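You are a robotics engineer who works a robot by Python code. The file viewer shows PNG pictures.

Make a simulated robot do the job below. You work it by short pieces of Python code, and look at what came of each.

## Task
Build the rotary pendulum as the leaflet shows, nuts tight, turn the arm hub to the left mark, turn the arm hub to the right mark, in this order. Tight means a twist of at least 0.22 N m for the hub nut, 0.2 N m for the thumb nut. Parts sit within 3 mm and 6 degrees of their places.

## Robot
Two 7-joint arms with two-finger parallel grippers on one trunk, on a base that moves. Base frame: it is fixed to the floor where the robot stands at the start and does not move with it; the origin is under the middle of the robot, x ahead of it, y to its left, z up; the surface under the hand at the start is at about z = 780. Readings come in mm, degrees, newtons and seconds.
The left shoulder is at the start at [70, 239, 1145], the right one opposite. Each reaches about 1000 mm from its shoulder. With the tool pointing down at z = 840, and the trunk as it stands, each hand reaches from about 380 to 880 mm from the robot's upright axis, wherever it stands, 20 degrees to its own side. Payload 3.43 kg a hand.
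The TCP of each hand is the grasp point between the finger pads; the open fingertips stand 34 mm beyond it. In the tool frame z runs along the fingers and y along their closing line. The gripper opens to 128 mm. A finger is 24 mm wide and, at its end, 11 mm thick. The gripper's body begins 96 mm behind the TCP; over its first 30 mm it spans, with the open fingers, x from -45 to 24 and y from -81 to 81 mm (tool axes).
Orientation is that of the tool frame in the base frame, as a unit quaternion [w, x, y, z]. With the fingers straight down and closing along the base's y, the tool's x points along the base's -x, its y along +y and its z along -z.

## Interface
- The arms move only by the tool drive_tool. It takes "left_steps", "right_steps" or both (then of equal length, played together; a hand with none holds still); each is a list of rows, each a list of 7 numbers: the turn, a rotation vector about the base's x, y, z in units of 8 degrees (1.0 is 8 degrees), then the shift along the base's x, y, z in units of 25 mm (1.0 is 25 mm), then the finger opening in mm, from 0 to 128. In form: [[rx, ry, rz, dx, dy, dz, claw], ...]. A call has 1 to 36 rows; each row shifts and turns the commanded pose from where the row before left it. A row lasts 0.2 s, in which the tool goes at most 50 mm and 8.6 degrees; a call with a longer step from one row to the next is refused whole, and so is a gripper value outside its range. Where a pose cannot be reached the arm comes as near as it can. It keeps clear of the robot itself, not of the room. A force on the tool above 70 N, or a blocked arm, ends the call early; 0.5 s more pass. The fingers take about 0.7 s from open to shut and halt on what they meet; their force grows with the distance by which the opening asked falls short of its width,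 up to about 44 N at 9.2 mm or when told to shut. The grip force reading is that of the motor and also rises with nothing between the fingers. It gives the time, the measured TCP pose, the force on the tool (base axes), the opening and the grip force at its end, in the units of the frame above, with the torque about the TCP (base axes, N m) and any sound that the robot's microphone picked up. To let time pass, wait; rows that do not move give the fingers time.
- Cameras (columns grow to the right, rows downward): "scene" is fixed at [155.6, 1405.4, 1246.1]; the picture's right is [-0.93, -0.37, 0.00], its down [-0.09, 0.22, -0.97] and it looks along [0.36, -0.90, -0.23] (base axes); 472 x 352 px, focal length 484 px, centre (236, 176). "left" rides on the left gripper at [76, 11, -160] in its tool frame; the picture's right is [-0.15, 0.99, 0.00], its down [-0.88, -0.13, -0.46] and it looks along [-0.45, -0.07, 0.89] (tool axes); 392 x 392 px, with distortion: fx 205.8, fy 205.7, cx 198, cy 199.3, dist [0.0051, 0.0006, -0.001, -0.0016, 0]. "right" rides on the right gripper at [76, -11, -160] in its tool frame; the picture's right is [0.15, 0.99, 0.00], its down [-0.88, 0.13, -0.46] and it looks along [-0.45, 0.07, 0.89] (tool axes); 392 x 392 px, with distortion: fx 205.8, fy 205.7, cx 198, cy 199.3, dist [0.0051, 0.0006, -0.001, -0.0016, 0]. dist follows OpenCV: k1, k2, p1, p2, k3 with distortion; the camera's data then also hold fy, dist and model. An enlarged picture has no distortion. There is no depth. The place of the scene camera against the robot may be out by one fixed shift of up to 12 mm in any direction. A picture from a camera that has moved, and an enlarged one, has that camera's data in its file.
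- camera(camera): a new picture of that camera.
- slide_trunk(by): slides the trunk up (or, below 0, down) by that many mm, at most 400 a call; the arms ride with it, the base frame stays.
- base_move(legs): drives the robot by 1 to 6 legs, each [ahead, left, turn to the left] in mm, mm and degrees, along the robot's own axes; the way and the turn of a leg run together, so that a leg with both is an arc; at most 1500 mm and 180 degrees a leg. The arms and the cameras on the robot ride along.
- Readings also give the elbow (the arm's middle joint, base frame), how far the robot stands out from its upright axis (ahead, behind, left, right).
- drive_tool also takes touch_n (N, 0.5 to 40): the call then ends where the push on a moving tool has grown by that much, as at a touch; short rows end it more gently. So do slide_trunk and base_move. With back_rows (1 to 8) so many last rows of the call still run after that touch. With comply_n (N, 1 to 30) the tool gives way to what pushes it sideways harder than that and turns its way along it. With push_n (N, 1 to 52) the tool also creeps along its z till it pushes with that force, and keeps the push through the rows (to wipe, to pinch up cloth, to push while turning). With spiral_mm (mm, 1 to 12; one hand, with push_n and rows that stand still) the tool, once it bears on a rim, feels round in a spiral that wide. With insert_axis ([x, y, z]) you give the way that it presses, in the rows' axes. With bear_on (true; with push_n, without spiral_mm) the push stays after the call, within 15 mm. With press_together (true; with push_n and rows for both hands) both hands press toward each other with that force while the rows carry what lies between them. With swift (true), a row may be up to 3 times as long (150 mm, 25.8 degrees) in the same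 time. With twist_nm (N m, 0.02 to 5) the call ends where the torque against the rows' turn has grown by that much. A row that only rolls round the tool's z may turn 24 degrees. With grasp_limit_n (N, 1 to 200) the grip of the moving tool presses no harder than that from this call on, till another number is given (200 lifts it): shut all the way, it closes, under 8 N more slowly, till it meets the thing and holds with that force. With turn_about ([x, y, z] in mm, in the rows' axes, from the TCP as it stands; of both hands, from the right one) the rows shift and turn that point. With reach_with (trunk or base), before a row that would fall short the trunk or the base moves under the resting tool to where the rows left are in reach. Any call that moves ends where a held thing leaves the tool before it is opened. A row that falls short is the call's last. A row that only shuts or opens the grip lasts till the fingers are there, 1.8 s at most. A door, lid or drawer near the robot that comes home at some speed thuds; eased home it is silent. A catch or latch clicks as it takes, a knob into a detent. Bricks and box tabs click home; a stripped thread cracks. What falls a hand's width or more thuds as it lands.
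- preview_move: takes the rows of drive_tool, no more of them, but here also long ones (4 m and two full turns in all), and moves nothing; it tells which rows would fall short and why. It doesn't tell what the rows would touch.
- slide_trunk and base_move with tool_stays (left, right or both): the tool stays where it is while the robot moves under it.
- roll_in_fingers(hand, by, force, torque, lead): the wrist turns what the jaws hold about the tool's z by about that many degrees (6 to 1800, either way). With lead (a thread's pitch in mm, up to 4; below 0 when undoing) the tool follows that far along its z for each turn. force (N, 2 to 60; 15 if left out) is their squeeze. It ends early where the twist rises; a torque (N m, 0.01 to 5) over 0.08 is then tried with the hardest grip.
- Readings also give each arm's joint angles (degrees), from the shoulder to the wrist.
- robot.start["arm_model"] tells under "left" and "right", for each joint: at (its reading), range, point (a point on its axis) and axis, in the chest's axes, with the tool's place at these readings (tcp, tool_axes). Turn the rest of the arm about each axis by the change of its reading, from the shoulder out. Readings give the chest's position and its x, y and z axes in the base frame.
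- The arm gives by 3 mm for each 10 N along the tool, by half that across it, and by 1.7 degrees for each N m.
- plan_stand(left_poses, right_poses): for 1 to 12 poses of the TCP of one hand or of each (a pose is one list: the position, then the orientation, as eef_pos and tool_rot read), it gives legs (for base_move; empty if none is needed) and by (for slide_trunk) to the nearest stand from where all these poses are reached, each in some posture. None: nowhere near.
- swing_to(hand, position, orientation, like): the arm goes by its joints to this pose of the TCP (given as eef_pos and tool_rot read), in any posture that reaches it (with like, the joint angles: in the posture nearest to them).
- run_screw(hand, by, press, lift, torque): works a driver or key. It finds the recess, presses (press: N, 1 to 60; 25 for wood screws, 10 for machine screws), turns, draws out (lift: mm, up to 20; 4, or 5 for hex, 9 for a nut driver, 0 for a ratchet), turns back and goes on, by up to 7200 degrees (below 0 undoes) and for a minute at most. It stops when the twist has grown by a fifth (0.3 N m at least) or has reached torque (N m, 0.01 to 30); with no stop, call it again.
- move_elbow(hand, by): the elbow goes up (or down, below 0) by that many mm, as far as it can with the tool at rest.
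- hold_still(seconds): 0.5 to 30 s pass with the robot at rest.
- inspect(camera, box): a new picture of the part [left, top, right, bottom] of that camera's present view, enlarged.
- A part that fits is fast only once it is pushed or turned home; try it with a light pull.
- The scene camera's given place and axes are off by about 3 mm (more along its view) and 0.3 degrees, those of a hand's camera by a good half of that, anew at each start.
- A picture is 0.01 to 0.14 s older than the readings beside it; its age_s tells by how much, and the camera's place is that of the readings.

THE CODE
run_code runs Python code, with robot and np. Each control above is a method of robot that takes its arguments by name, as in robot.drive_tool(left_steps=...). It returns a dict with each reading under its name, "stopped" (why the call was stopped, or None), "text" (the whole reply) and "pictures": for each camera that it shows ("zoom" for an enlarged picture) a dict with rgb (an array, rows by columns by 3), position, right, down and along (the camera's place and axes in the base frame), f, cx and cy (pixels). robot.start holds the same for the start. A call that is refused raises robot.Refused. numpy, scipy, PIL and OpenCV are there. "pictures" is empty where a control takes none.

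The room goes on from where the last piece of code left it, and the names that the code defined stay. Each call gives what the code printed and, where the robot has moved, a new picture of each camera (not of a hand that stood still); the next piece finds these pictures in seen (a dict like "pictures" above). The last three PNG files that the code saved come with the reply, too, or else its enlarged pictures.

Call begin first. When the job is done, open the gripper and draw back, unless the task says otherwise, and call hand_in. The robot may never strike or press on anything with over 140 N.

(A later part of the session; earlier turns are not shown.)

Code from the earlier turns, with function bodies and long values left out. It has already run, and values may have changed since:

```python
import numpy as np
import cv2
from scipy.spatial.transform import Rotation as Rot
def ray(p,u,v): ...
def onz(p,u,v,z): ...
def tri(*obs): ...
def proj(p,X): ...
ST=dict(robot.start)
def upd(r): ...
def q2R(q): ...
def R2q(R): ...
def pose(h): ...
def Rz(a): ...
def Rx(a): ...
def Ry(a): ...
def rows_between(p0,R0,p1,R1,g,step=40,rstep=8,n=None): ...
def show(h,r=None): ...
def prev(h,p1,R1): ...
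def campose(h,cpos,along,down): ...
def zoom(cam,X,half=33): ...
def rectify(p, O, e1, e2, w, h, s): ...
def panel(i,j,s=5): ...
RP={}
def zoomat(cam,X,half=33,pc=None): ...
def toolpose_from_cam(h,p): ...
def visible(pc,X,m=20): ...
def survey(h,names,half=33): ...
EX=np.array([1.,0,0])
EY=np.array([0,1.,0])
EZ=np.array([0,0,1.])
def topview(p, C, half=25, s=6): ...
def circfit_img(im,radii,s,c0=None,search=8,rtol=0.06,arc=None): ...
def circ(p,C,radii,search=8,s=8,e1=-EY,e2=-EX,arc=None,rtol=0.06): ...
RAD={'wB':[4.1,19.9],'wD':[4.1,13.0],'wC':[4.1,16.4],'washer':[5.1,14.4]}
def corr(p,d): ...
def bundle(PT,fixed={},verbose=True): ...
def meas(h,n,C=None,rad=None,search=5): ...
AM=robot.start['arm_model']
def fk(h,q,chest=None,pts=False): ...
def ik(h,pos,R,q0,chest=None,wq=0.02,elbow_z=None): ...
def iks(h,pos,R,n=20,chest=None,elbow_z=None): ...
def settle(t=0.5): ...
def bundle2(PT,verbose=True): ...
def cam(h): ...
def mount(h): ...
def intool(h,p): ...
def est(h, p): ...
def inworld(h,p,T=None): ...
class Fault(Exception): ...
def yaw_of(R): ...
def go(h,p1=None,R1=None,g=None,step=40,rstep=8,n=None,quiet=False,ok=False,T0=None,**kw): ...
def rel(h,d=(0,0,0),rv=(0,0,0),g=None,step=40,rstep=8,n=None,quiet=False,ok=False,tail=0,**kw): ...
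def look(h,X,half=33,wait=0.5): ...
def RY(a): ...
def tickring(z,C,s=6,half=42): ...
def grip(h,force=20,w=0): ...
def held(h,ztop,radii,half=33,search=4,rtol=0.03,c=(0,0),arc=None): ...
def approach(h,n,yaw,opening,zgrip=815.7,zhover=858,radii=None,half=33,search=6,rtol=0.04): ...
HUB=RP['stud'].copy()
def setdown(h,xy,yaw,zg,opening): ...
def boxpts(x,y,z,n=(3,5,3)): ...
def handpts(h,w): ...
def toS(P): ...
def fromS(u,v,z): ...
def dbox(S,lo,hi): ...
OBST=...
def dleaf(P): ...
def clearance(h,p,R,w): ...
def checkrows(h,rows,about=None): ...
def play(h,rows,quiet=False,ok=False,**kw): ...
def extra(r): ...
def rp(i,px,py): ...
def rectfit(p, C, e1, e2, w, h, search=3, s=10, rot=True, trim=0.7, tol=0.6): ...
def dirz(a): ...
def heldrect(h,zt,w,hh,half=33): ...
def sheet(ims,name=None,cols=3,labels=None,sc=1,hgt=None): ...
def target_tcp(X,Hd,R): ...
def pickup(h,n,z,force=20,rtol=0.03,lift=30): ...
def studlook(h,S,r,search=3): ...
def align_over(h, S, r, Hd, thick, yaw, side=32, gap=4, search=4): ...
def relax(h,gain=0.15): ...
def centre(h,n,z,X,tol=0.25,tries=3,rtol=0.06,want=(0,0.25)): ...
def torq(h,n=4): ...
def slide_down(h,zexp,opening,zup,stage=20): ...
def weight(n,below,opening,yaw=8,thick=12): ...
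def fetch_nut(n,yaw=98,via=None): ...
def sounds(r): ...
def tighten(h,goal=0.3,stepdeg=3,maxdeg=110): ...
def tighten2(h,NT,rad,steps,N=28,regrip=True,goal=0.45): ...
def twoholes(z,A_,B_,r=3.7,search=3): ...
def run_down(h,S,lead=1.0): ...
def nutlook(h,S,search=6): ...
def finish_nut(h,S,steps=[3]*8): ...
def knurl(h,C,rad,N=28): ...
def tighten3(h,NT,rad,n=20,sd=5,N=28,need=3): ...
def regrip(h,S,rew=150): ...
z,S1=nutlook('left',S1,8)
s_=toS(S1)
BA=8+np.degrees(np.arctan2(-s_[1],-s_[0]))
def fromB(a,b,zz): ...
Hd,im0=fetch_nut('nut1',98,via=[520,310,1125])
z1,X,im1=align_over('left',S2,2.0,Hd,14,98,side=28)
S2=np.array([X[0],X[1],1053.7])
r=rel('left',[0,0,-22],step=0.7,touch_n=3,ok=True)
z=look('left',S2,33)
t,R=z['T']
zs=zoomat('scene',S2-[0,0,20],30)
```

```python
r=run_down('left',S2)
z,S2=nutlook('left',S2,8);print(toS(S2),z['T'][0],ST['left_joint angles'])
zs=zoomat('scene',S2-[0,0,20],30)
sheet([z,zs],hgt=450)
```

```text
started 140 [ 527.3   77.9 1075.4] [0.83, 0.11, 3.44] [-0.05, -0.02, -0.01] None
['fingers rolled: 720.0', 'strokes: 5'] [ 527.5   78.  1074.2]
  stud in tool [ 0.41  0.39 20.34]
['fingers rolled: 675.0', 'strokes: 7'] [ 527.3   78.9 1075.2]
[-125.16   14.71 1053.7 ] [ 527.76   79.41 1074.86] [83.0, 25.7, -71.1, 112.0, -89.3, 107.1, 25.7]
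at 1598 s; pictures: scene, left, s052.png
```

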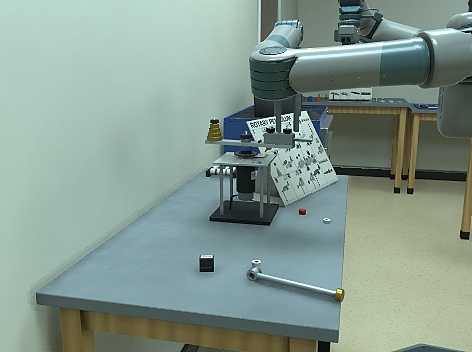

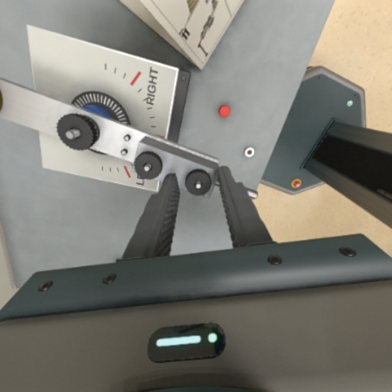

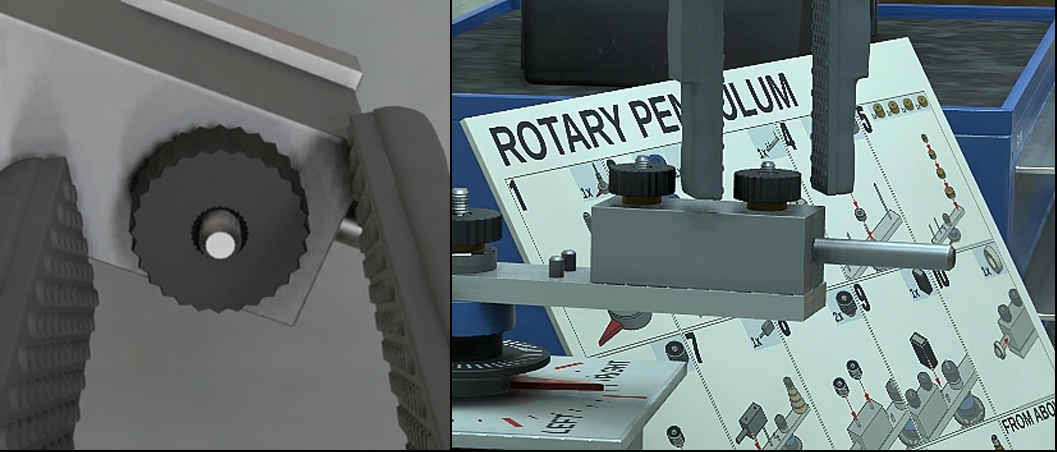

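```python
S2=regrip('left',S2,rew=0)
print(tighten3('left',S2-[0,0,3.8],RAD['nut4'],n=28,sd=6))
```

```text
stud in tool [-0.49  0.46 21.17] [-125.12   14.7  1053.7 ]
  stud in tool [-0.37  0.05 19.33] [-124.97   14.38 1053.7 ]
wrist 6 nut 6.0 amp 20 T 0.29 0.11 v 14.4 [0.26, -0.08, 0.05] [] 
wrist 12 nut 11.5 amp 18 T 0.31 0.13 v 15.0 [0.38, -0.18, 2.55] [] 
wrist 18 nut 17.1 amp 19 T 0.3 0.12 v 15.0 [0.1, -0.1, 2.23] [] 
wrist 24 nut 22.0 amp 19 T 0.32 0.12 v 15.2 [0.79, 0.0, 2.46] [] 
wrist 30 nut 24.5 amp 20 T 0.29 0.14 v 15.3 [0.41, -0.15, -0.07] [] 
wrist 36 nut 27.5 amp 20 T 0.32 0.13 v 15.7 [0.41, -0.24, 0.17] [] 
wrist 42 nut 32.5 amp 21 T 0.26 0.14 v 15.3 [-0.64, 0.53, 1.3] [] 
wrist 48 nut 38.3 amp 20 T 0.36 0.16 v 16.2 [-0.09, 0.12, -0.01] [] 
wrist 54 nut 43.5 amp 20 T 0.39 0.16 v 16.3 [-1.58, 1.57, 0.13] [] 
wrist 60 nut 49.0 amp 20 T 0.39 0.2 v 15.9 [-1.61, 1.73, -0.13] [] 
wrist 66 nut 54.0 amp 18 T 0.39 0.18 v 15.4 [-1.76, 1.75, 1.74] [] 
wrist 72 nut 59.3 amp 18 T 0.44 0.22 v 15.9 [-1.46, 1.64, 2.03] [] 
wrist 78 nut 64.4 amp 18 T 0.46 0.16 v 16.8 [0.07, 0.64, 0.33] [] 
wrist 84 nut 69.5 amp 18 T 0.45 0.21 v 15.8 [-1.23, 2.24, 0.11] [] 
wrist 90 nut 74.3 amp 21 T 0.44 0.24 v 15.2 [-1.49, 2.11, 0.01] [] 
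wrist 96 nut 76.3 amp 23 T 0.44 0.28 v 15.6 [-1.6, 1.96, -0.3] [] 
wrist 102 nut 77.5 amp 24 T 0.32 0.2 v 16.1 [-1.38, 2.17, 0.03] [] 
wrist 108 nut 78.3 amp 24 T 0.24 0.16 v 15.6 [-0.61, 1.07, -0.14] [] 
wrist 114 nut 79.2 amp 26 T 0.26 0.17 v 16.3 [-1.05, 2.31, -0.04] [] 
wrist 120 nut 81.1 amp 28 T 0.45 0.27 v 15.8 [-1.26, 2.17, -0.12] [] 
wrist 126 nut 83.1 amp 28 T 0.42 0.26 v 15.9 [-0.81, 2.13, -0.33] [] 
wrist 132 nut 83.9 amp 24 T 0.32 0.18 v 16.0 [-1.58, 2.22, 0.04] [] 
wrist 138 nut 85.2 amp 26 T 0.32 0.2 v 16.4 [2.65, 1.5, 0.05] [] 
wrist 144 nut 86.7 amp 25 T 0.44 0.23 v 15.6 [-0.31, 2.25, -0.05] [] 
wrist 150 nut 88.8 amp 22 T 0.47 0.28 v 15.1 [1.04, 2.65, -0.08] [] 
wrist 156 nut 90.8 amp 22 T 0.42 0.24 v 16.7 [1.79, 1.93, 0.04] [] 
wrist 162 nut 91.4 amp 18 T 0.32 0.21 v 16.6 [2.39, 1.58, 0.29] [] 
wrist 168 nut 92.6 amp 9 T 0.24 0.08 v 16.5 [0.81, 0.62, 0.3] [] 
False
at 1659 s; pictures: scene, left, 1999_zoom.png, 2004_zoom.png, 2009_zoom.png
```

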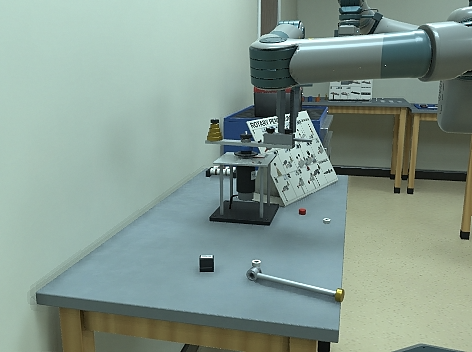

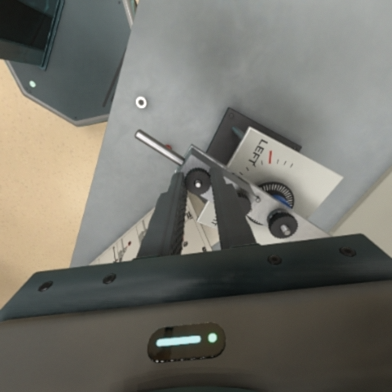

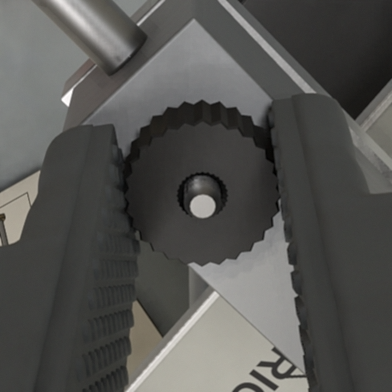

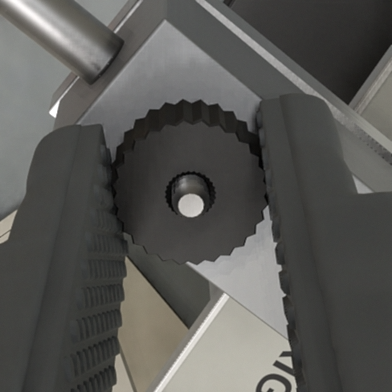

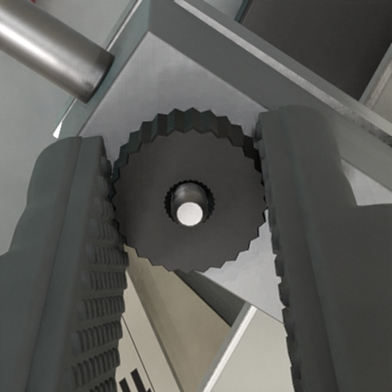

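```python
S2=regrip('left',S2,rew=170)
NT=S2-[0,0,3.8]
k=knurl('left',NT,RAD['nut4']);ph0=k[1]
for i in range(14):
    r=rel('left',rv=[0,0,-1.0],n=1,quiet=True);tz=ST['left_torque'][2]
    T=[]
    for j in range(5): settle();T.append(ST['left_torque'][2])
    k=knurl('left',NT,RAD['nut4']);print(i+1,tz,T,'nut',round(-((k[1]-ph0+9)%12.857-9),2),round(k[2]),ST['left_mean force'])
```

```text
stud in tool [-1.86 -0.18 18.9 ] [-124.85   17.   1053.7 ]
  stud in tool [ 0.49  0.16 19.39] [-124.02   15.53 1053.7 ]
1 0.32 [0.19, 0.13, 0.13, 0.09, 0.1] nut 0.56 19 [0.07, 0.2, -0.06]
2 0.32 [0.23, 0.16, 0.11, 0.11, 0.11] nut 1.07 18 [3.1, 0.9, -0.04]
3 0.33 [0.18, 0.18, 0.04, 0.09, 0.08] nut 1.43 19 [0.52, -0.1, 0.22]
4 0.31 [0.18, 0.13, 0.09, 0.1, 0.11] nut 2.04 19 [2.8, 0.43, 0.36]
5 0.31 [0.23, 0.17, 0.14, 0.12, 0.07] nut 2.5 19 [-0.89, -0.01, -0.17]
6 0.39 [0.17, 0.18, 0.18, 0.12, 0.12] nut 2.97 19 [2.6, 0.58, -0.09]
7 0.38 [0.22, 0.19, 0.13, 0.15, 0.14] nut 4.01 20 [0.31, 0.77, 0.0]
8 0.34 [0.26, 0.2, 0.14, 0.14, 0.07] nut 4.69 20 [0.08, 0.02, 0.25]
9 0.29 [0.24, 0.14, 0.18, 0.12, 0.13] nut 5.12 19 [-2.16, 1.33, -0.35]
10 0.3 [0.16, 0.14, 0.12, 0.13, 0.12] nut 5.59 21 [-0.63, 0.69, -0.01]
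11 0.36 [0.29, 0.17, 0.18, 0.17, 0.17] nut 6.2 18 [-1.63, 1.3, 0.05]
12 0.3 [0.18, 0.16, 0.12, 0.12, 0.09] nut 6.65 19 [0.14, 0.79, 0.21]
13 0.34 [0.24, 0.21, 0.19, 0.15, 0.17] nut 7.39 19 [2.08, 1.61, -0.24]
14 0.36 [0.2, 0.16, 0.14, 0.13, 0.11] nut 8.22 18 [0.43, 1.03, 0.19]
at 1713 s; pictures: scene, left, 2122_zoom.png, 2130_zoom.png, 2138_zoom.png
```

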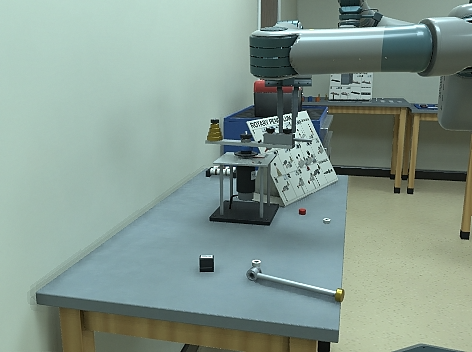

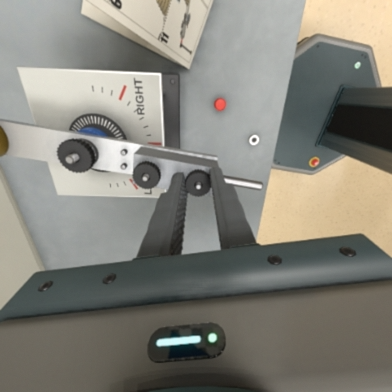

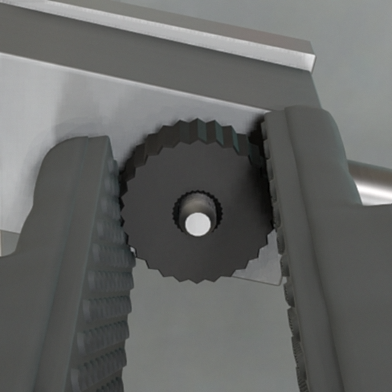

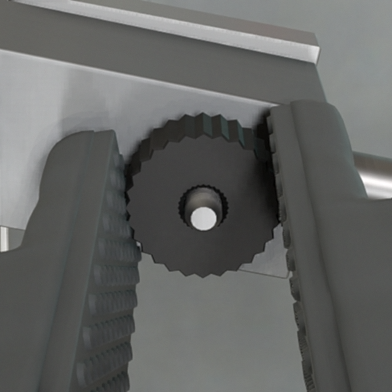

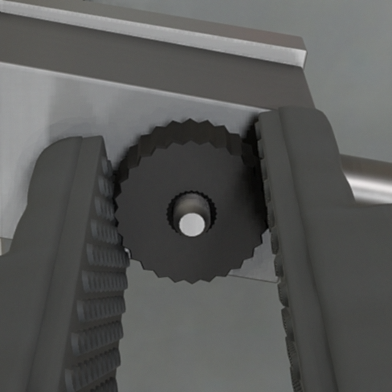

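```python
rel('left',g=40,tail=1,quiet=True)
rel('left',[0,0,20],step=6,quiet=True);rel('left',[0,0,35],step=15,quiet=True)
z,S2=nutlook('left',S2,8);s_=toS(S2);BA=8+np.degrees(np.arctan2(-s_[1],-s_[0]));print('bar heading',BA,s_)
go('left',[560,330,1125],RY(98),g=54,step=25,quiet=True)
SV=[];C=RP['sensor'].copy();print(C)
for off,yaw in(([-60,30],23),([-40,-60],113),([70,-20],203)):
    go('left',[C[0]-np.cos(np.radians(yaw))*50,C[1]-np.sin(np.radians(yaw))*50,880],RY(yaw),step=25,quiet=True)
    SV.append(look('left',C-[0,0,14],33))
zs=zoomat('scene',C-[0,0,14],30)
sheet(SV+[zs],hgt=420,cols=4)
```

```text
bar heading 0.39888774925780623 [-124.39   16.6  1053.7 ]
[592.81 493.69 813.26]
at 1730 s; pictures: scene, left, s053.png
```

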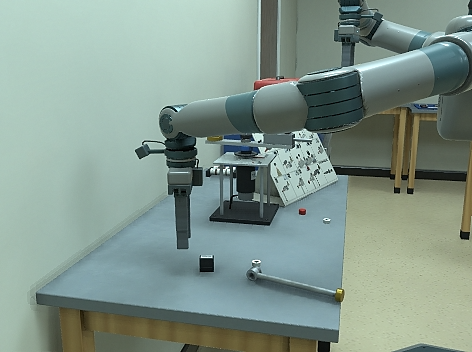

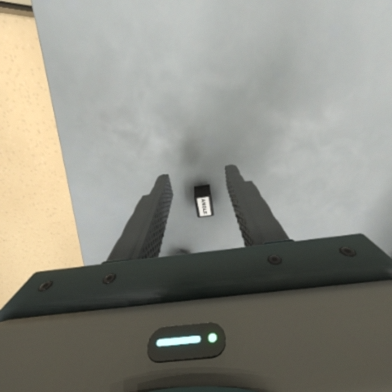

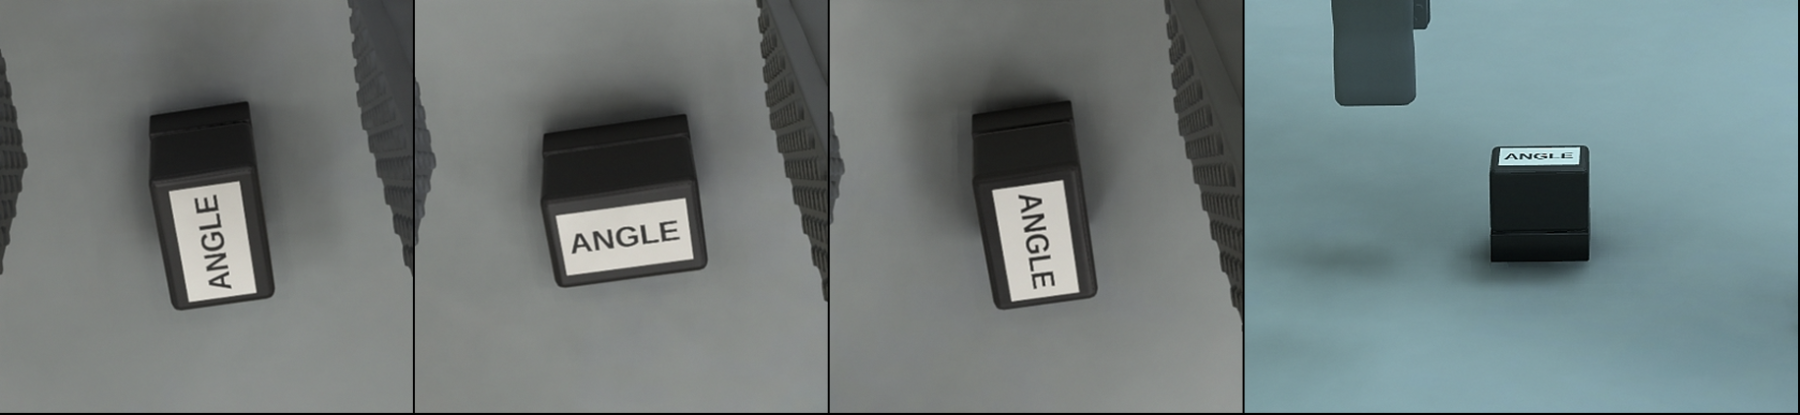

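```python
def label(z,C,ang,e3=None):
    return rectfit(z,C,dirz(ang),dirz(ang+90),25.8,13.8,search=3,tol=0.6)
obs=[]
for z in SV:
    X,a,wh,im=label(z,C,23.1);print(X,a,wh);obs.append((z,*proj(z,X)))
C,e=tri(*obs);print(C,e)
go('left',[C[0],C[1],885],RY(113.1),step=15,quiet=True,g=52)
z=look('left',C);X,a,wh,im=label(z,C,23.1);print(X,a,wh)
go('left',[X[0],X[1],822],RY(113.1+a),T0=z['T'],step=5,touch_n=4,quiet=True)
z=look('left',C);X,a,wh,im=label(z,C,23.1);t,R=z['T'];print(X,a,wh,t,yaw_of(R),R.T@(X-t))
zt=t[2]-C[2];zb=t[2]-780
l=R.T@(X-t);rel('left',R@np.array([l[0],l[1]-0.3,0]),quiet=True)
grip('left',35);rel('left',[0,0,30],step=8,tail=2)
pc=cam('left');t,R=pose('left');q=intool('left',zoomat('left',t+R@np.array([0,0,zt]),33,pc))
Hd,a,wh,im=rectfit(q,[0,0,zt],EY,-EX,25.8,13.8,search=3);print(Hd,a,wh,zb)
sheet([q,im],hgt=400)
```

```text
[592.98 494.36 813.26] -6.4099651661922135e-06 [26.05 14.1 ]
[592.93 493.15 813.26] -0.0001245832493614114 [26.  14.1]
[593.17 494.12 813.26] 9.371239244411485e-06 [26.  14.1]
[592.96 494.   812.73] [0.51, 0.52, 0.07]
[592.05 494.05 812.73] -2.575187418251219e-05 [26.18 14.2 ]
[592.79 493.87 812.73] 7.02171176957361e-05 [26.  14.1] [592.47 493.68 819.11] 112.90173612266005 [-0.04 -0.36  6.38]
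left t 1738.4 pos [592.5 493.1 818.7] z [ 0.  0. -1.] y [-0.92 -0.39 -0.  ] F [-0.3, 0.2, 1.1] T [-0.03, 0.0, -0.01] w 31.2 gf 33.5 stop None
left t 1739.7 pos [592.  493.2 850.8] z [ 0.  0. -1.] y [-0.92 -0.39 -0.  ] F [0.6, 0.1, 0.1] T [-0.02, 0.03, 0.01] w 31.2 gf 33.7 stop None
[-0.54  0.37  6.38] 0.46726425842846053 [25.98 14.  ] 39.108521895420836
at 1740 s; pictures: scene, left, s054.png
```

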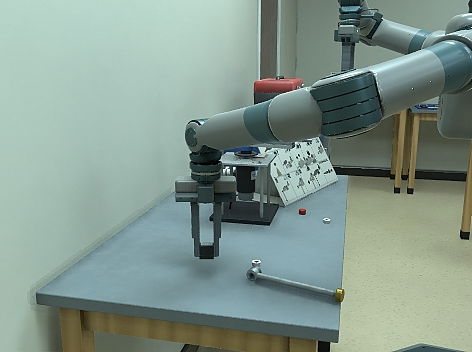

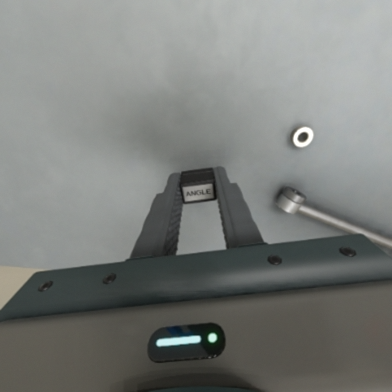

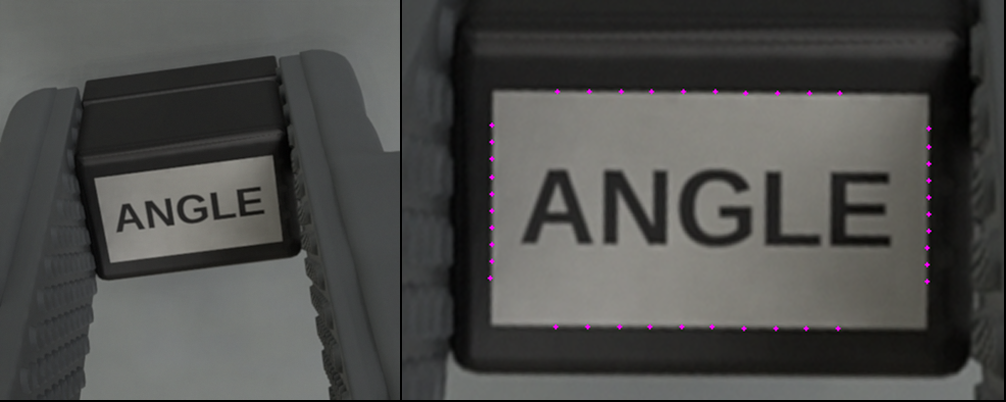

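```python
zb=39.7;Hd[2]=7.0;Hd[0]-=0.25
OBST['block']=((-198,-16,1000),(-60,48,1055))
go('left',[590,470,950],RY(113),step=20,quiet=True)
go('left',[600,300,1110],RY(180+BA),step=20,quiet=True)
go('left',fromB(-52,62,1110),RY(180+BA),step=20,quiet=True)
go('left',fromB(-52,62,1062),RY(180+BA),step=6,touch_n=4,quiet=True)
PA=fromB(-43,8,1013);PB=fromB(-43,-8,1013)
z=look('left',fromB(-30,0,1020),40);t,R=z['T']
Xh,rs,im=circ(z,HUB,[2.97],search=3,s=12);print('hub',Xh,t)
im=rectify(z,fromB(-70,25,1013),dirz(BA),-dirz(BA+90),50,50,14)
im2=rectify(z,fromB(-70,25,1006.3),dirz(BA),-dirz(BA+90),50,50,14)
sheet([z,im,im2],hgt=600)
```

```text
hub [ 652.36   82.14 1038.96] [ 600.44  142.69 1062.64]
at 1750 s; pictures: scene, left, s055.png
```

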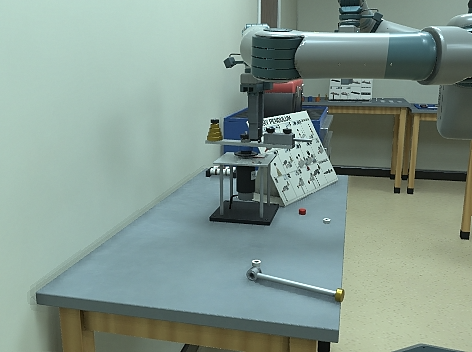

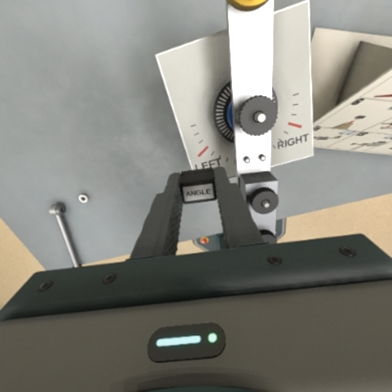

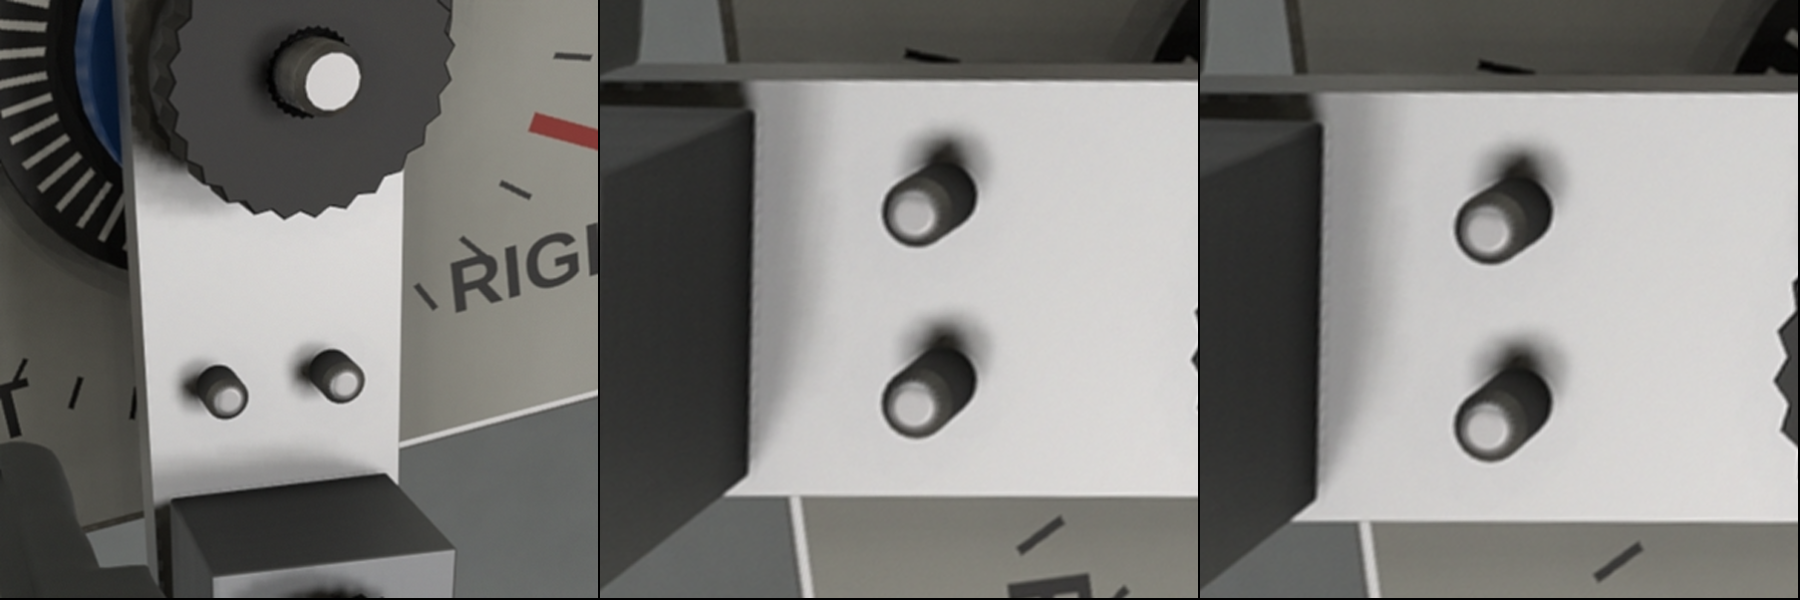

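```python
PM=fromB(-43.4,-0.55,1006.3);offh=PM-Xh
dd=PM-(t+R@Hd);dd[2]=0
da=((180+BA)-yaw_of(R)+180)%360-180;print(dd,da)
rel('left',dirz(BA)*(dd@dirz(BA)),rv=[0,0,da],step=4,quiet=True)
rel('left',dirz(BA+90)*(dd@dirz(BA+90)),step=4,touch_n=3,quiet=True)
for i in range(2):
    z=look('left',fromB(-15,0,1030),40);t,R=z['T'];Xh2,rs,im=circ(z,HUB,[2.97],search=3,s=12)
    e=(Xh2+offh)-(t+R@Hd);print(e,t,yaw_of(R),R[:2,2].round(3).tolist())
    if np.linalg.norm(e[:2])<0.25:break
    rel('left',[e[0],e[1],-2],quiet=True)
r=rel('left',[0,0,1043-pose('left')[0][2]],step=0.6,touch_n=4,ok=True)
z=look('left',fromB(-30,0,1025),40);t,R=z['T'];print('bottom',t[2]-zb,ST['left_mean force'])
zs=zoomat('scene',fromB(-43,0,1020),30)
sheet([z,zs],hgt=500)
```

```text
[  9.71 -60.68   0.  ] -0.14890461917650555
[  0.47  -0.27 -48.55] [ 609.33   82.   1061.85] -179.47287079132118 [-0.002, 0.003]
[  0.46   0.44 -46.33] [ 610.37   81.46 1059.63] -179.47552569426452 [-0.002, 0.003]
left t 1762.5 pos [ 610.    81.4 1045. ] z [-0. -0. -1.] y [ 0.01 -1.   -0.  ] F [0.5, 0.0, 0.0] T [-0.04, 0.1, 0.02] w 31.1 gf 33.7 stop stopped in row 26 (left hand): the force on the tool changed by as much as was asked; the commanded pose now lies on the row's line, as far along as the tool got
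  >> heard: snap
bottom 1005.0957969540159 [-0.71, -0.39, -0.23]
at 1763 s; pictures: scene, left, s056.png
```

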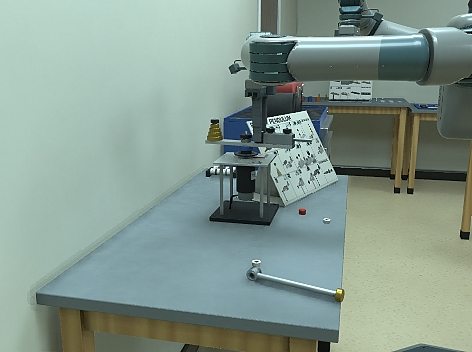

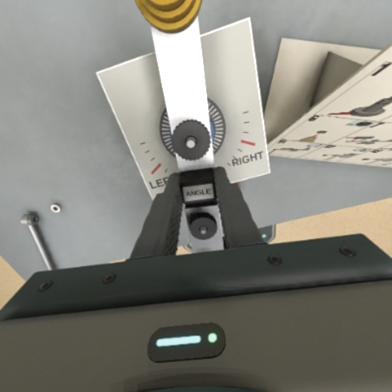

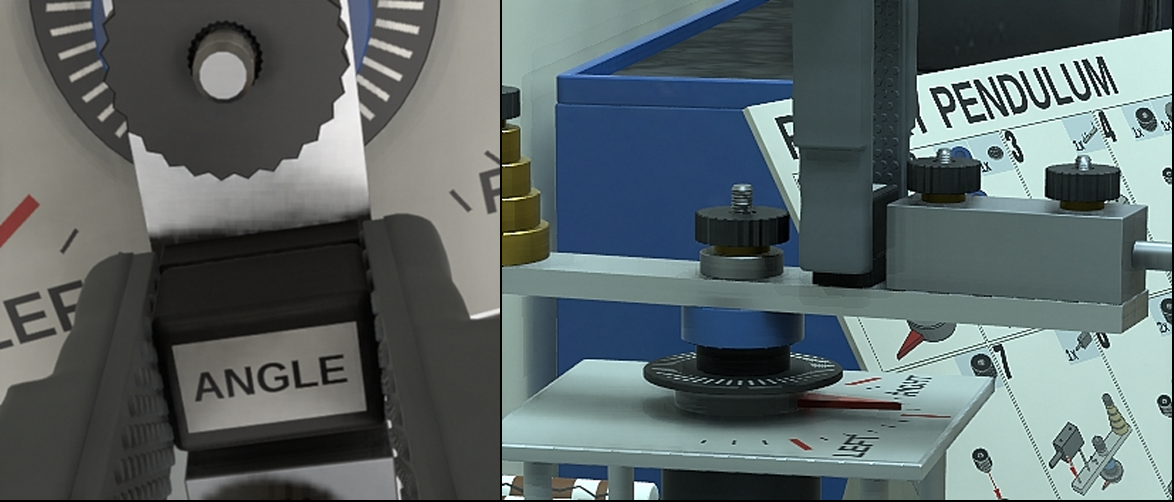

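```python
rel('left',[0,0,-2.6],step=0.6,tail=3);print(ST['left_mean force'])
rel('left',[0,0,2.6],step=1,tail=3,quiet=True);print(ST['left_mean force'])
rel('left',[0,0,1.0],step=0.5,tail=3);print('pull',ST['left_mean force'])
rel('left',[0,0,-1.0],step=0.5,tail=3,quiet=True);print(ST['left_mean force'])
rel('left',g=52,tail=1,quiet=True)
rel('left',[0,0,25],step=6,quiet=True);rel('left',[0,0,50],step=15,quiet=True)
z=look('left',fromB(-43,0,1030),60)
X,a,wh,im=rectfit(z,fromB(-43.4,-0.5,1039),dirz(BA+90),dirz(BA+180),25.8,13.8,search=3);print(X,a,wh)
zs=zoomat('scene',fromB(-43,0,1020),30)
sheet([z,zs],hgt=500)
```

```text
left t 1764.6 pos [ 610.    81.4 1045. ] z [-0. -0. -1.] y [ 0.01 -1.   -0.  ] F [-3.6, -1.0, 5.9] T [-0.03, 0.12, 0.01] w 31.1 gf 34.2 stop None
[-2.34, -0.2, 6.29]
[-4.03, 1.21, 0.9]
left t 1767.0 pos [ 610.2   81.2 1045.1] z [-0.01  0.   -1.  ] y [ 0.01 -1.   -0.  ] F [-3.6, 1.8, -0.9] T [-0.06, 0.12, 0.08] w 31.1 gf 34.2 stop None
pull [-3.96, 0.88, -1.37]
[-3.1, 0.78, -1.77]
[ 609.99   81.89 1039.  ] -4.993165863020134e-06 [26.2 14.3]
at 1772 s; pictures: scene, left, s057.png
```

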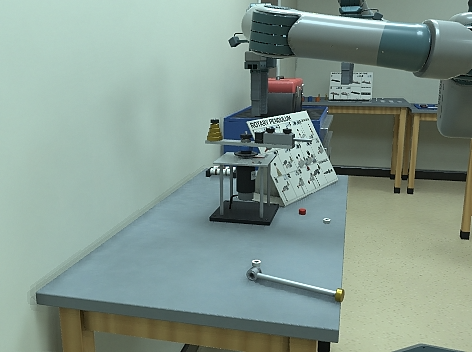

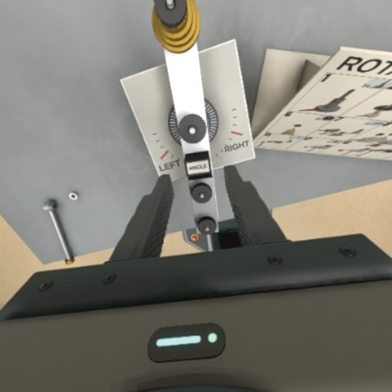

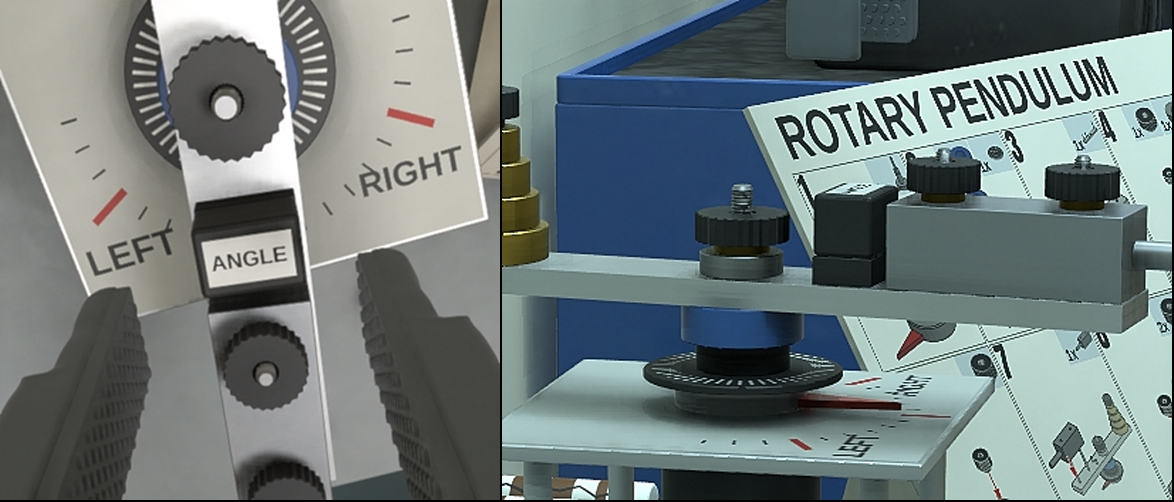

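```python
SH=[]
for b_,yaw in((0,180),(0,90),(0,0)):
    go('left',fromB(-175+(20 if yaw==180 else 0),b_,1110),RY(yaw+BA),step=20,quiet=True)
    SH.append(look('left',fromB(-170,0,1021),45))
OSH=fromB(-215,25,1021.3)
sheet([rectify(z,OSH,dirz(BA),-dirz(BA+90),100,50,10) for z in SH],cols=1)
print([toS(z['position']).round(1).tolist() for z in SH])
go('right',[330,-420,1200],RY(-40),step=25,quiet=True)
go('right',[330,-420,1200],RY(-120),step=25,quiet=True);pc=cam('right')
print(ST['right_joint angles'],[onz(pc,u,v,0).round(0).tolist() for u,v in((20,20),(370,20),(370,200),(200,230),(20,200))])
```

```text
[[-80.0, 1.0, 1268.2], [-194.8, -53.1, 1269.7], [-247.2, 43.9, 1268.9]]
[105.0, 83.0, -67.9, 134.9, -60.6, 113.6, -1.3] [[-367.0, 302.0, 0.0], [1294.0, -358.0, 0.0], [1277.0, -1458.0, 0.0], [11.0, -1247.0, -0.0], [-1130.0, -508.0, 0.0]]
at 1787 s; pictures: scene, right, left, s058.png
```

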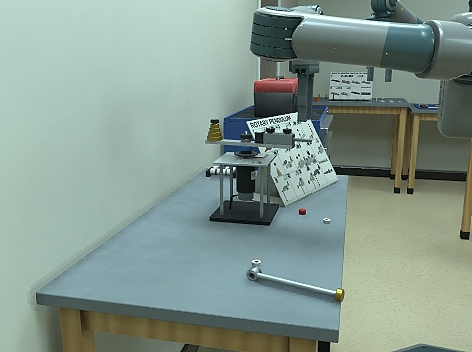

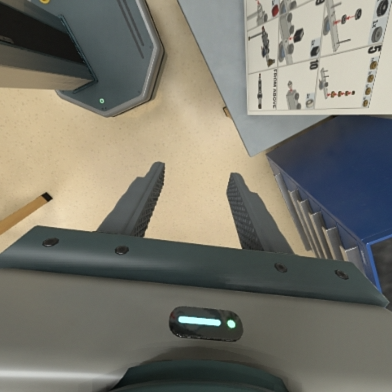

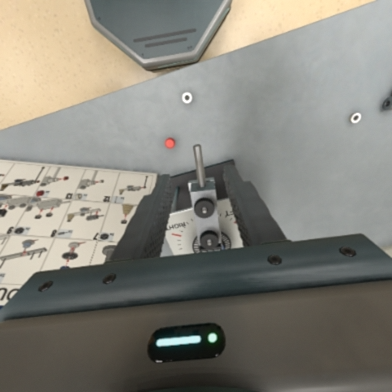

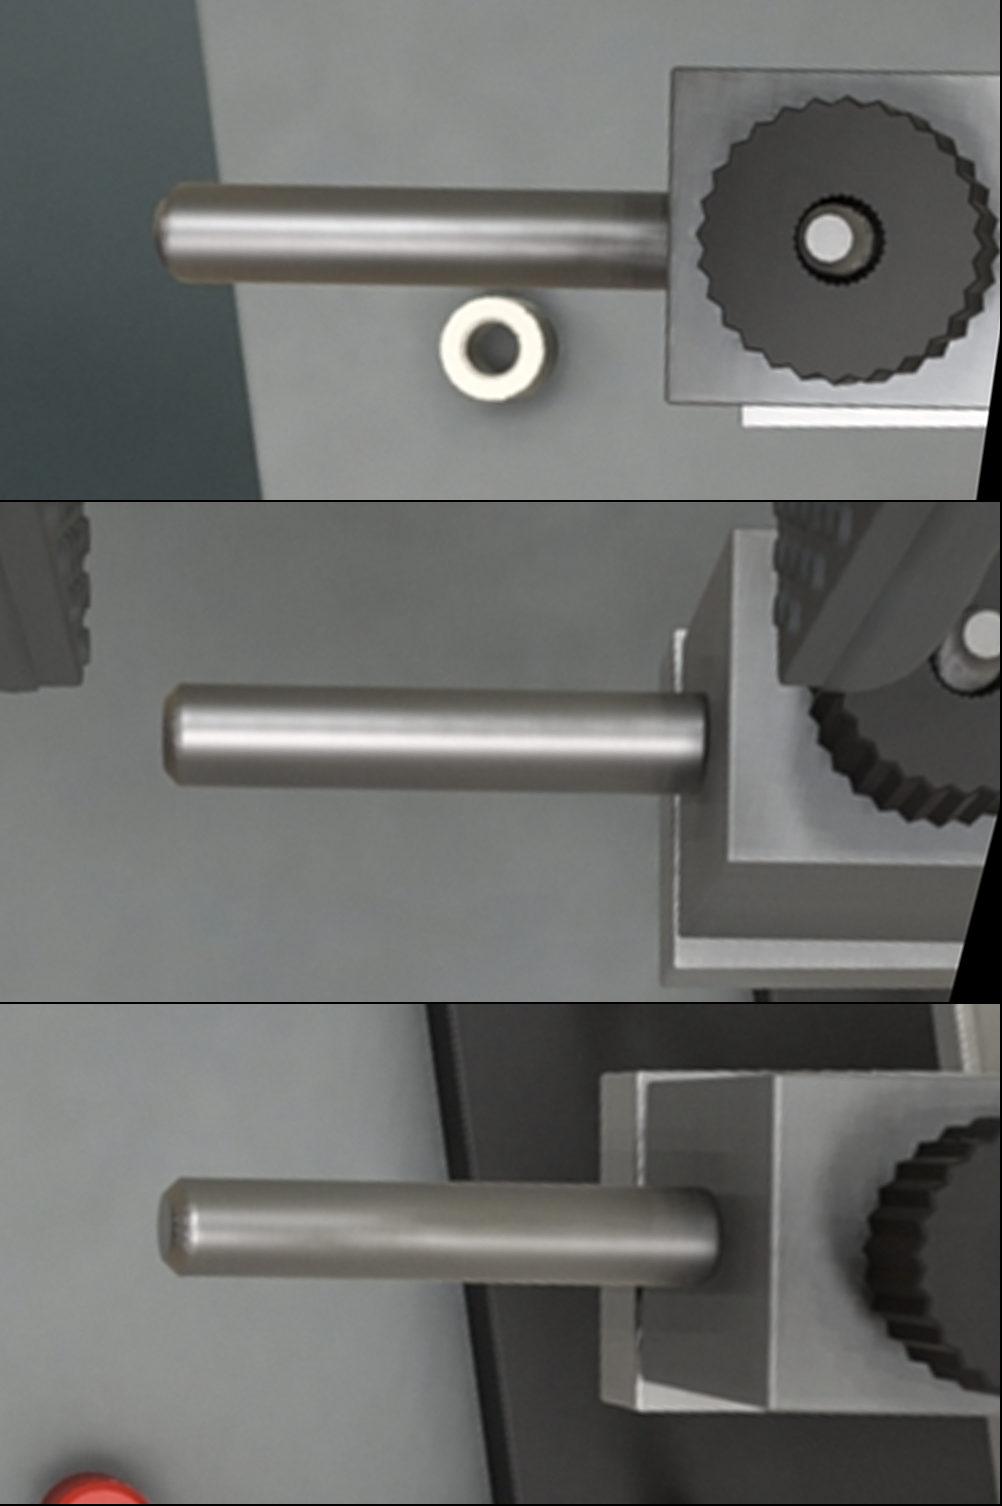

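```python
print(onz(pc,47,197,0))
go('right',[300,-450,1200],RY(-185),step=25,quiet=True,g=128);pc=cam('right')
im=pc['rgb'].copy();im=cv2.resize(im,None,fx=2.5,fy=2.5,interpolation=cv2.INTER_CUBIC)
for x in range(-900,1,100):
    for y in range(-600,601,200):
        u,v=proj(pc,[x,y,0])*2.5
        if 0<u<980 and 0<v<980: cv2.circle(im,(int(u),int(v)),4 if x==-500 else 2,(255,0,255),-1)
sheet([im])
```

```text
[-928.09 -560.62    0.  ]
at 1790 s; pictures: scene, right, s059.png
```

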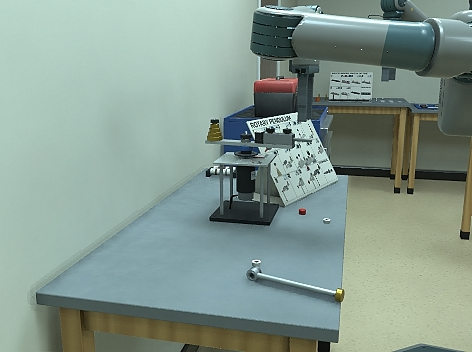

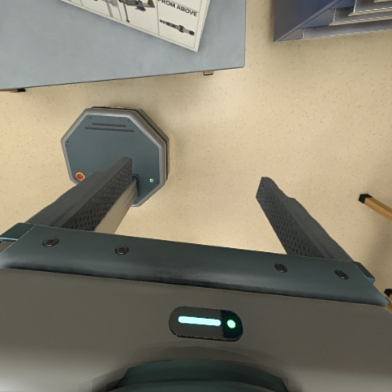

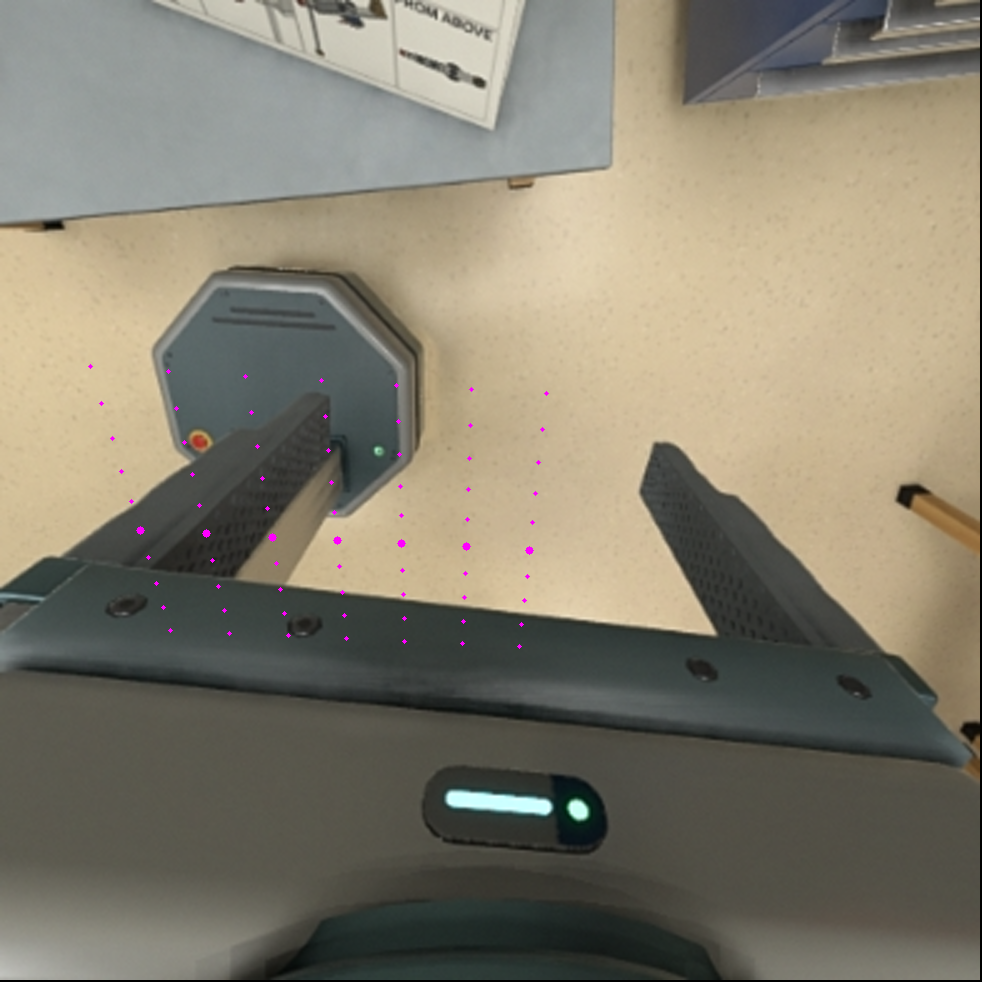

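```python
go('right',[400,-380,1200],RY(-90),step=25,quiet=True,g=64)
go('right',[480,-300,1200],RY(-20),step=25,quiet=True)
go('left',[470,160,1130],RY(90),step=25,quiet=True,g=42)
r=upd(robot.base_move(legs=[[-200,0,0]]));print(ST['robot x, y, heading'],ST['chest position'],r['stopped'])
SA=-0.6;SD=dirz(SA);TIP=fromB(-198.4,1.7,1021.3);print(TIP)
RH=Rz(SA)@Ry(-90)@RY(180);print(RH)
go('left',[380,200,1000],RY(180),step=25,quiet=True);print(ST['left_joint angles'],ST['left_elbow'])
prev('left',TIP-SD*50,RH)
for tp in (TIP-SD*70-[0,0,28],TIP+SD*18):
    iks('left',tp,RH,n=14)
    print()
```

```text
[-205.1, -2.1, 0.1] [-198.2, -0.7, 1248.2] None
[ 454.33   82.81 1021.3 ]
[[ 0.   -0.01  1.  ]
 [-0.   -1.   -0.01]
 [ 1.   -0.   -0.  ]]
[93.2, 40.8, -96.1, 107.8, -89.1, 85.5, 66.8] [214.3, 494.2, 1266.9]
left hand would fall short: row 9, 10, 11 (row 9: joint 3, 5 at its end (1 is at the shoulder); short by 5.0 mm and 5.0 degrees; another posture of the arm reaches the last pose; with reach_with the robot looks for a place from which the rows are in reach)
[ -4.  -6. -23. 127. 143.  39.  23.] margin 17 elbow [-127.  181.  822.]
[  4.   8. -36. 127. 134.  53.  43.] margin 17 elbow [-71. 281. 824.]
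[ -9. -23. -11. 127. -13. -30. 167.] margin 0 elbow [-160.   65.  855.]
[  37.   29.  -78.  127.  -46.  -87. -103.] margin 17 elbow [112. 418. 941.]
[  63.   28. -108.  127.  -36. -105.  -82.] margin 10 elbow [ 215.  411. 1059.]

[  39.   26.  -65.  118.  -38.  -75. -107.] margin 26 elbow [130. 397. 945.]
[ 66.  29. -99. 118. -29. -92. -82.] margin 23 elbow [ 225.  417. 1083.]
[  23.   15.  -44.  118.  -39.  -62. -126.] margin 26 elbow [ 57. 329. 872.]
[ 53.  29. -83. 118. -34. -85. -94.] margin 26 elbow [ 184.  419. 1016.]
[  8. -12. -16. 118. 153.  39.  12.] margin 11 elbow [-42. 141. 838.]
[  5. -23.  -6. 118. -14. -34. 170.] margin 0 elbow [-60.  67. 859.]
at 1805 s; pictures: scene, right, left
```

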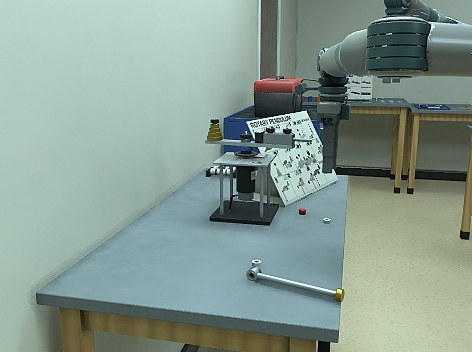

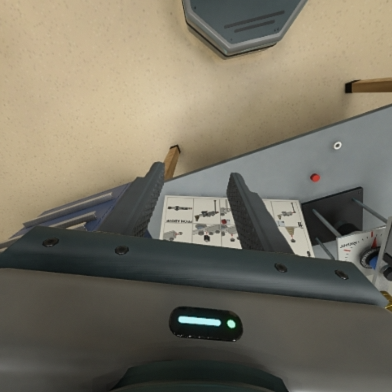

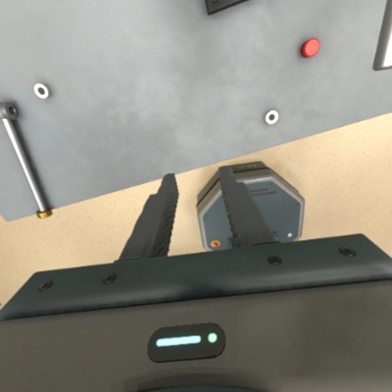

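```python
def sim(h,q,way,chest,n=8):
    q=np.array(q,float);lo,hi=np.array(AM[h]['range']).T
    p0,R0=fk(h,q,chest)
    for p1,R1 in way:
        rv=Rot.from_matrix(R1@R0.T).as_rotvec();emax=0
        for t in np.linspace(0,1,n+1)[1:]:
            q,e=ik(h,p0+(np.array(p1)-p0)*t,Rot.from_rotvec(rv*t).as_matrix()@R0,q,chest,wq=0.03);emax=max(emax,e)
        print('  ',np.array(p1).round(0),q.round(0),'err',round(emax,1),'margin',round(min((q-lo).min(),(hi-q).min())),'elbow',fk(h,q,chest,True)[2][3].round(0))
        p0,R0=np.array(p1,float),R1
    return q
for zc in(1080,1000,940):
    ch=(np.array([-198,-0.7,zc]),np.eye(3));print(zc)
    q,e=ik('left',np.array([400,150,900.]),RY(180),[100,35,-95,100,-80,90,67],ch,wq=0.03)
    sim('left',q,[([409,71,815],RY(180)),([380,120,900],RY(180)),(TIP-SD*70-[0,0,28],RH),(TIP+SD*18,RH)],ch)
```

```text
1080
   [409  71 815] [ 92.  24. -98.  96. -88.  82.  72.] err 0.0 margin 33 elbow [ 274.  378. 1094.]
   [380 120 900] [100.  31. -95. 104. -82.  88.  72.] err 0.0 margin 27 elbow [ 247.  431. 1143.]
   [384.  84. 993.] [ 120.    3. -143.  141. -164.  113.  152.] err 0.1 margin 0 elbow [ 252.  242. 1275.]
   [ 472.   83. 1021.] [ 127.    4. -147.  128. -164.   94.  152.] err 1.5 margin 0 elbow [ 228.  251. 1316.]
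1000
   [409  71 815] [ 99.  24. -95.  95. -82.  88.  71.] err 0.0 margin 27 elbow [ 270.  379. 1061.]
   [380 120 900] [106.  31. -92. 101. -75.  94.  71.] err 0.0 margin 21 elbow [ 240.  426. 1106.]
   [384.  84. 993.] [ 120.   18. -124.  143. -164.  110.  129.] err 0.1 margin 0 elbow [ 238.  344. 1192.]
   [ 472.   83. 1021.] [ 125.   20. -128.  129. -164.   92.  128.] err 0.0 margin 0 elbow [ 218.  358. 1221.]
940
   [409  71 815] [103.  23. -93.  93. -77.  92.  70.] err 0.0 margin 23 elbow [ 264.  376. 1035.]
   [380 120 900] [110.  29. -89.  97. -71.  98.  69.] err 0.0 margin 17 elbow [ 233.  419. 1078.]
   [384.  84. 993.] [ 114.   26. -105.  142. -162.  110.  111.] err 0.0 margin 2 elbow [ 236.  395. 1099.]
   [ 472.   83. 1021.] [ 115.   29. -105.  127. -163.   93.  105.] err 0.0 margin 1 elbow [ 226.  414. 1100.]
at 1805 s; pictures: none, as the robot has not moved
```

```python
def swingcheck(h,q0,q1,verbose=True):
    out=[];worst=1e9
    for t in np.linspace(0,1,13):
        p,R,P=fk(h,np.array(q0)+(np.array(q1)-np.array(q0))*t,pts=True);c=clearance(h,p,R,40)
        b,f=handpts(h,40);Sf=toS(p+f@R.T)
        cf=min(dbox(Sf,*OBST[k]).min() for k in OBST)
        worst=min(worst,min(c.values()),cf);out.append(p)
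    out=np.array(out);d=out[-1]-out[0];d/=np.linalg.norm(d)+1e-9;dev=np.linalg.norm((out-out[0])-np.outer((out-out[0])@d,d),axis=1).max()
    if verbose:print('  clear',round(worst),'dev',round(dev),'sink',round(min(out[0,2],out[-1,2])-out[:,2].min()),out[::2].round(0).tolist())
    return worst
q0=np.array(ST['left_joint angles'])
for ps,pe in(([300,200,1000],[340,100,1050]),([280,250,1050],[360,100,1080]),([250,100,1000],[360,100,1050])):
    qa,e=ik('left',np.array(ps,float),RY(180),q0,wq=0.03)
    qb,e2=ik('left',np.array(pe,float),RH,[50,27,-80,125,-36,-88,-95],wq=0.05)
    print(ps,qa.round(0),round(e,1),pe,qb.round(0),round(e2,1));swingcheck('left',qa,qb)
```

```text
[300, 200, 1000] [ 93.  46. -96. 123. -90.  85.  77.] 0.0 [340, 100, 1050] [  45.   31.  -85.  140.  -43. -101. -106.] 0.0
  clear 72 dev 190 sink 14 [[300.0, 200.0, 1000.0], [243.0, 49.0, 994.0], [208.0, -57.0, 1057.0], [225.0, -95.0, 1138.0], [284.0, -67.0, 1176.0], [339.0, 7.0, 1142.0], [340.0, 100.0, 1050.0]]
[280, 250, 1050] [ 99.  54. -94. 127. -84.  89.  73.] 0.0 [360, 100, 1080] [  49.   31.  -82.  140.  -37. -101. -107.] 0.0
  clear 60 dev 206 sink 14 [[280.0, 250.0, 1050.0], [242.0, 90.0, 1043.0], [217.0, -25.0, 1103.0], [237.0, -71.0, 1181.0], [298.0, -50.0, 1217.0], [356.0, 16.0, 1178.0], [360.0, 100.0, 1080.0]]
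[250, 100, 1000] [ 93.  32. -96. 128. -91.  85.  96.] 0.0 [360, 100, 1050] [  47.   32.  -84.  138.  -40.  -98. -104.] 0.0
  clear 58 dev 294 sink 8 [[250.0, 100.0, 1000.0], [170.0, -22.0, 1006.0], [138.0, -107.0, 1080.0], [177.0, -134.0, 1163.0], [264.0, -97.0, 1195.0], [344.0, -12.0, 1150.0], [360.0, 100.0, 1050.0]]
at 1805 s; pictures: none, as the robot has not moved
```

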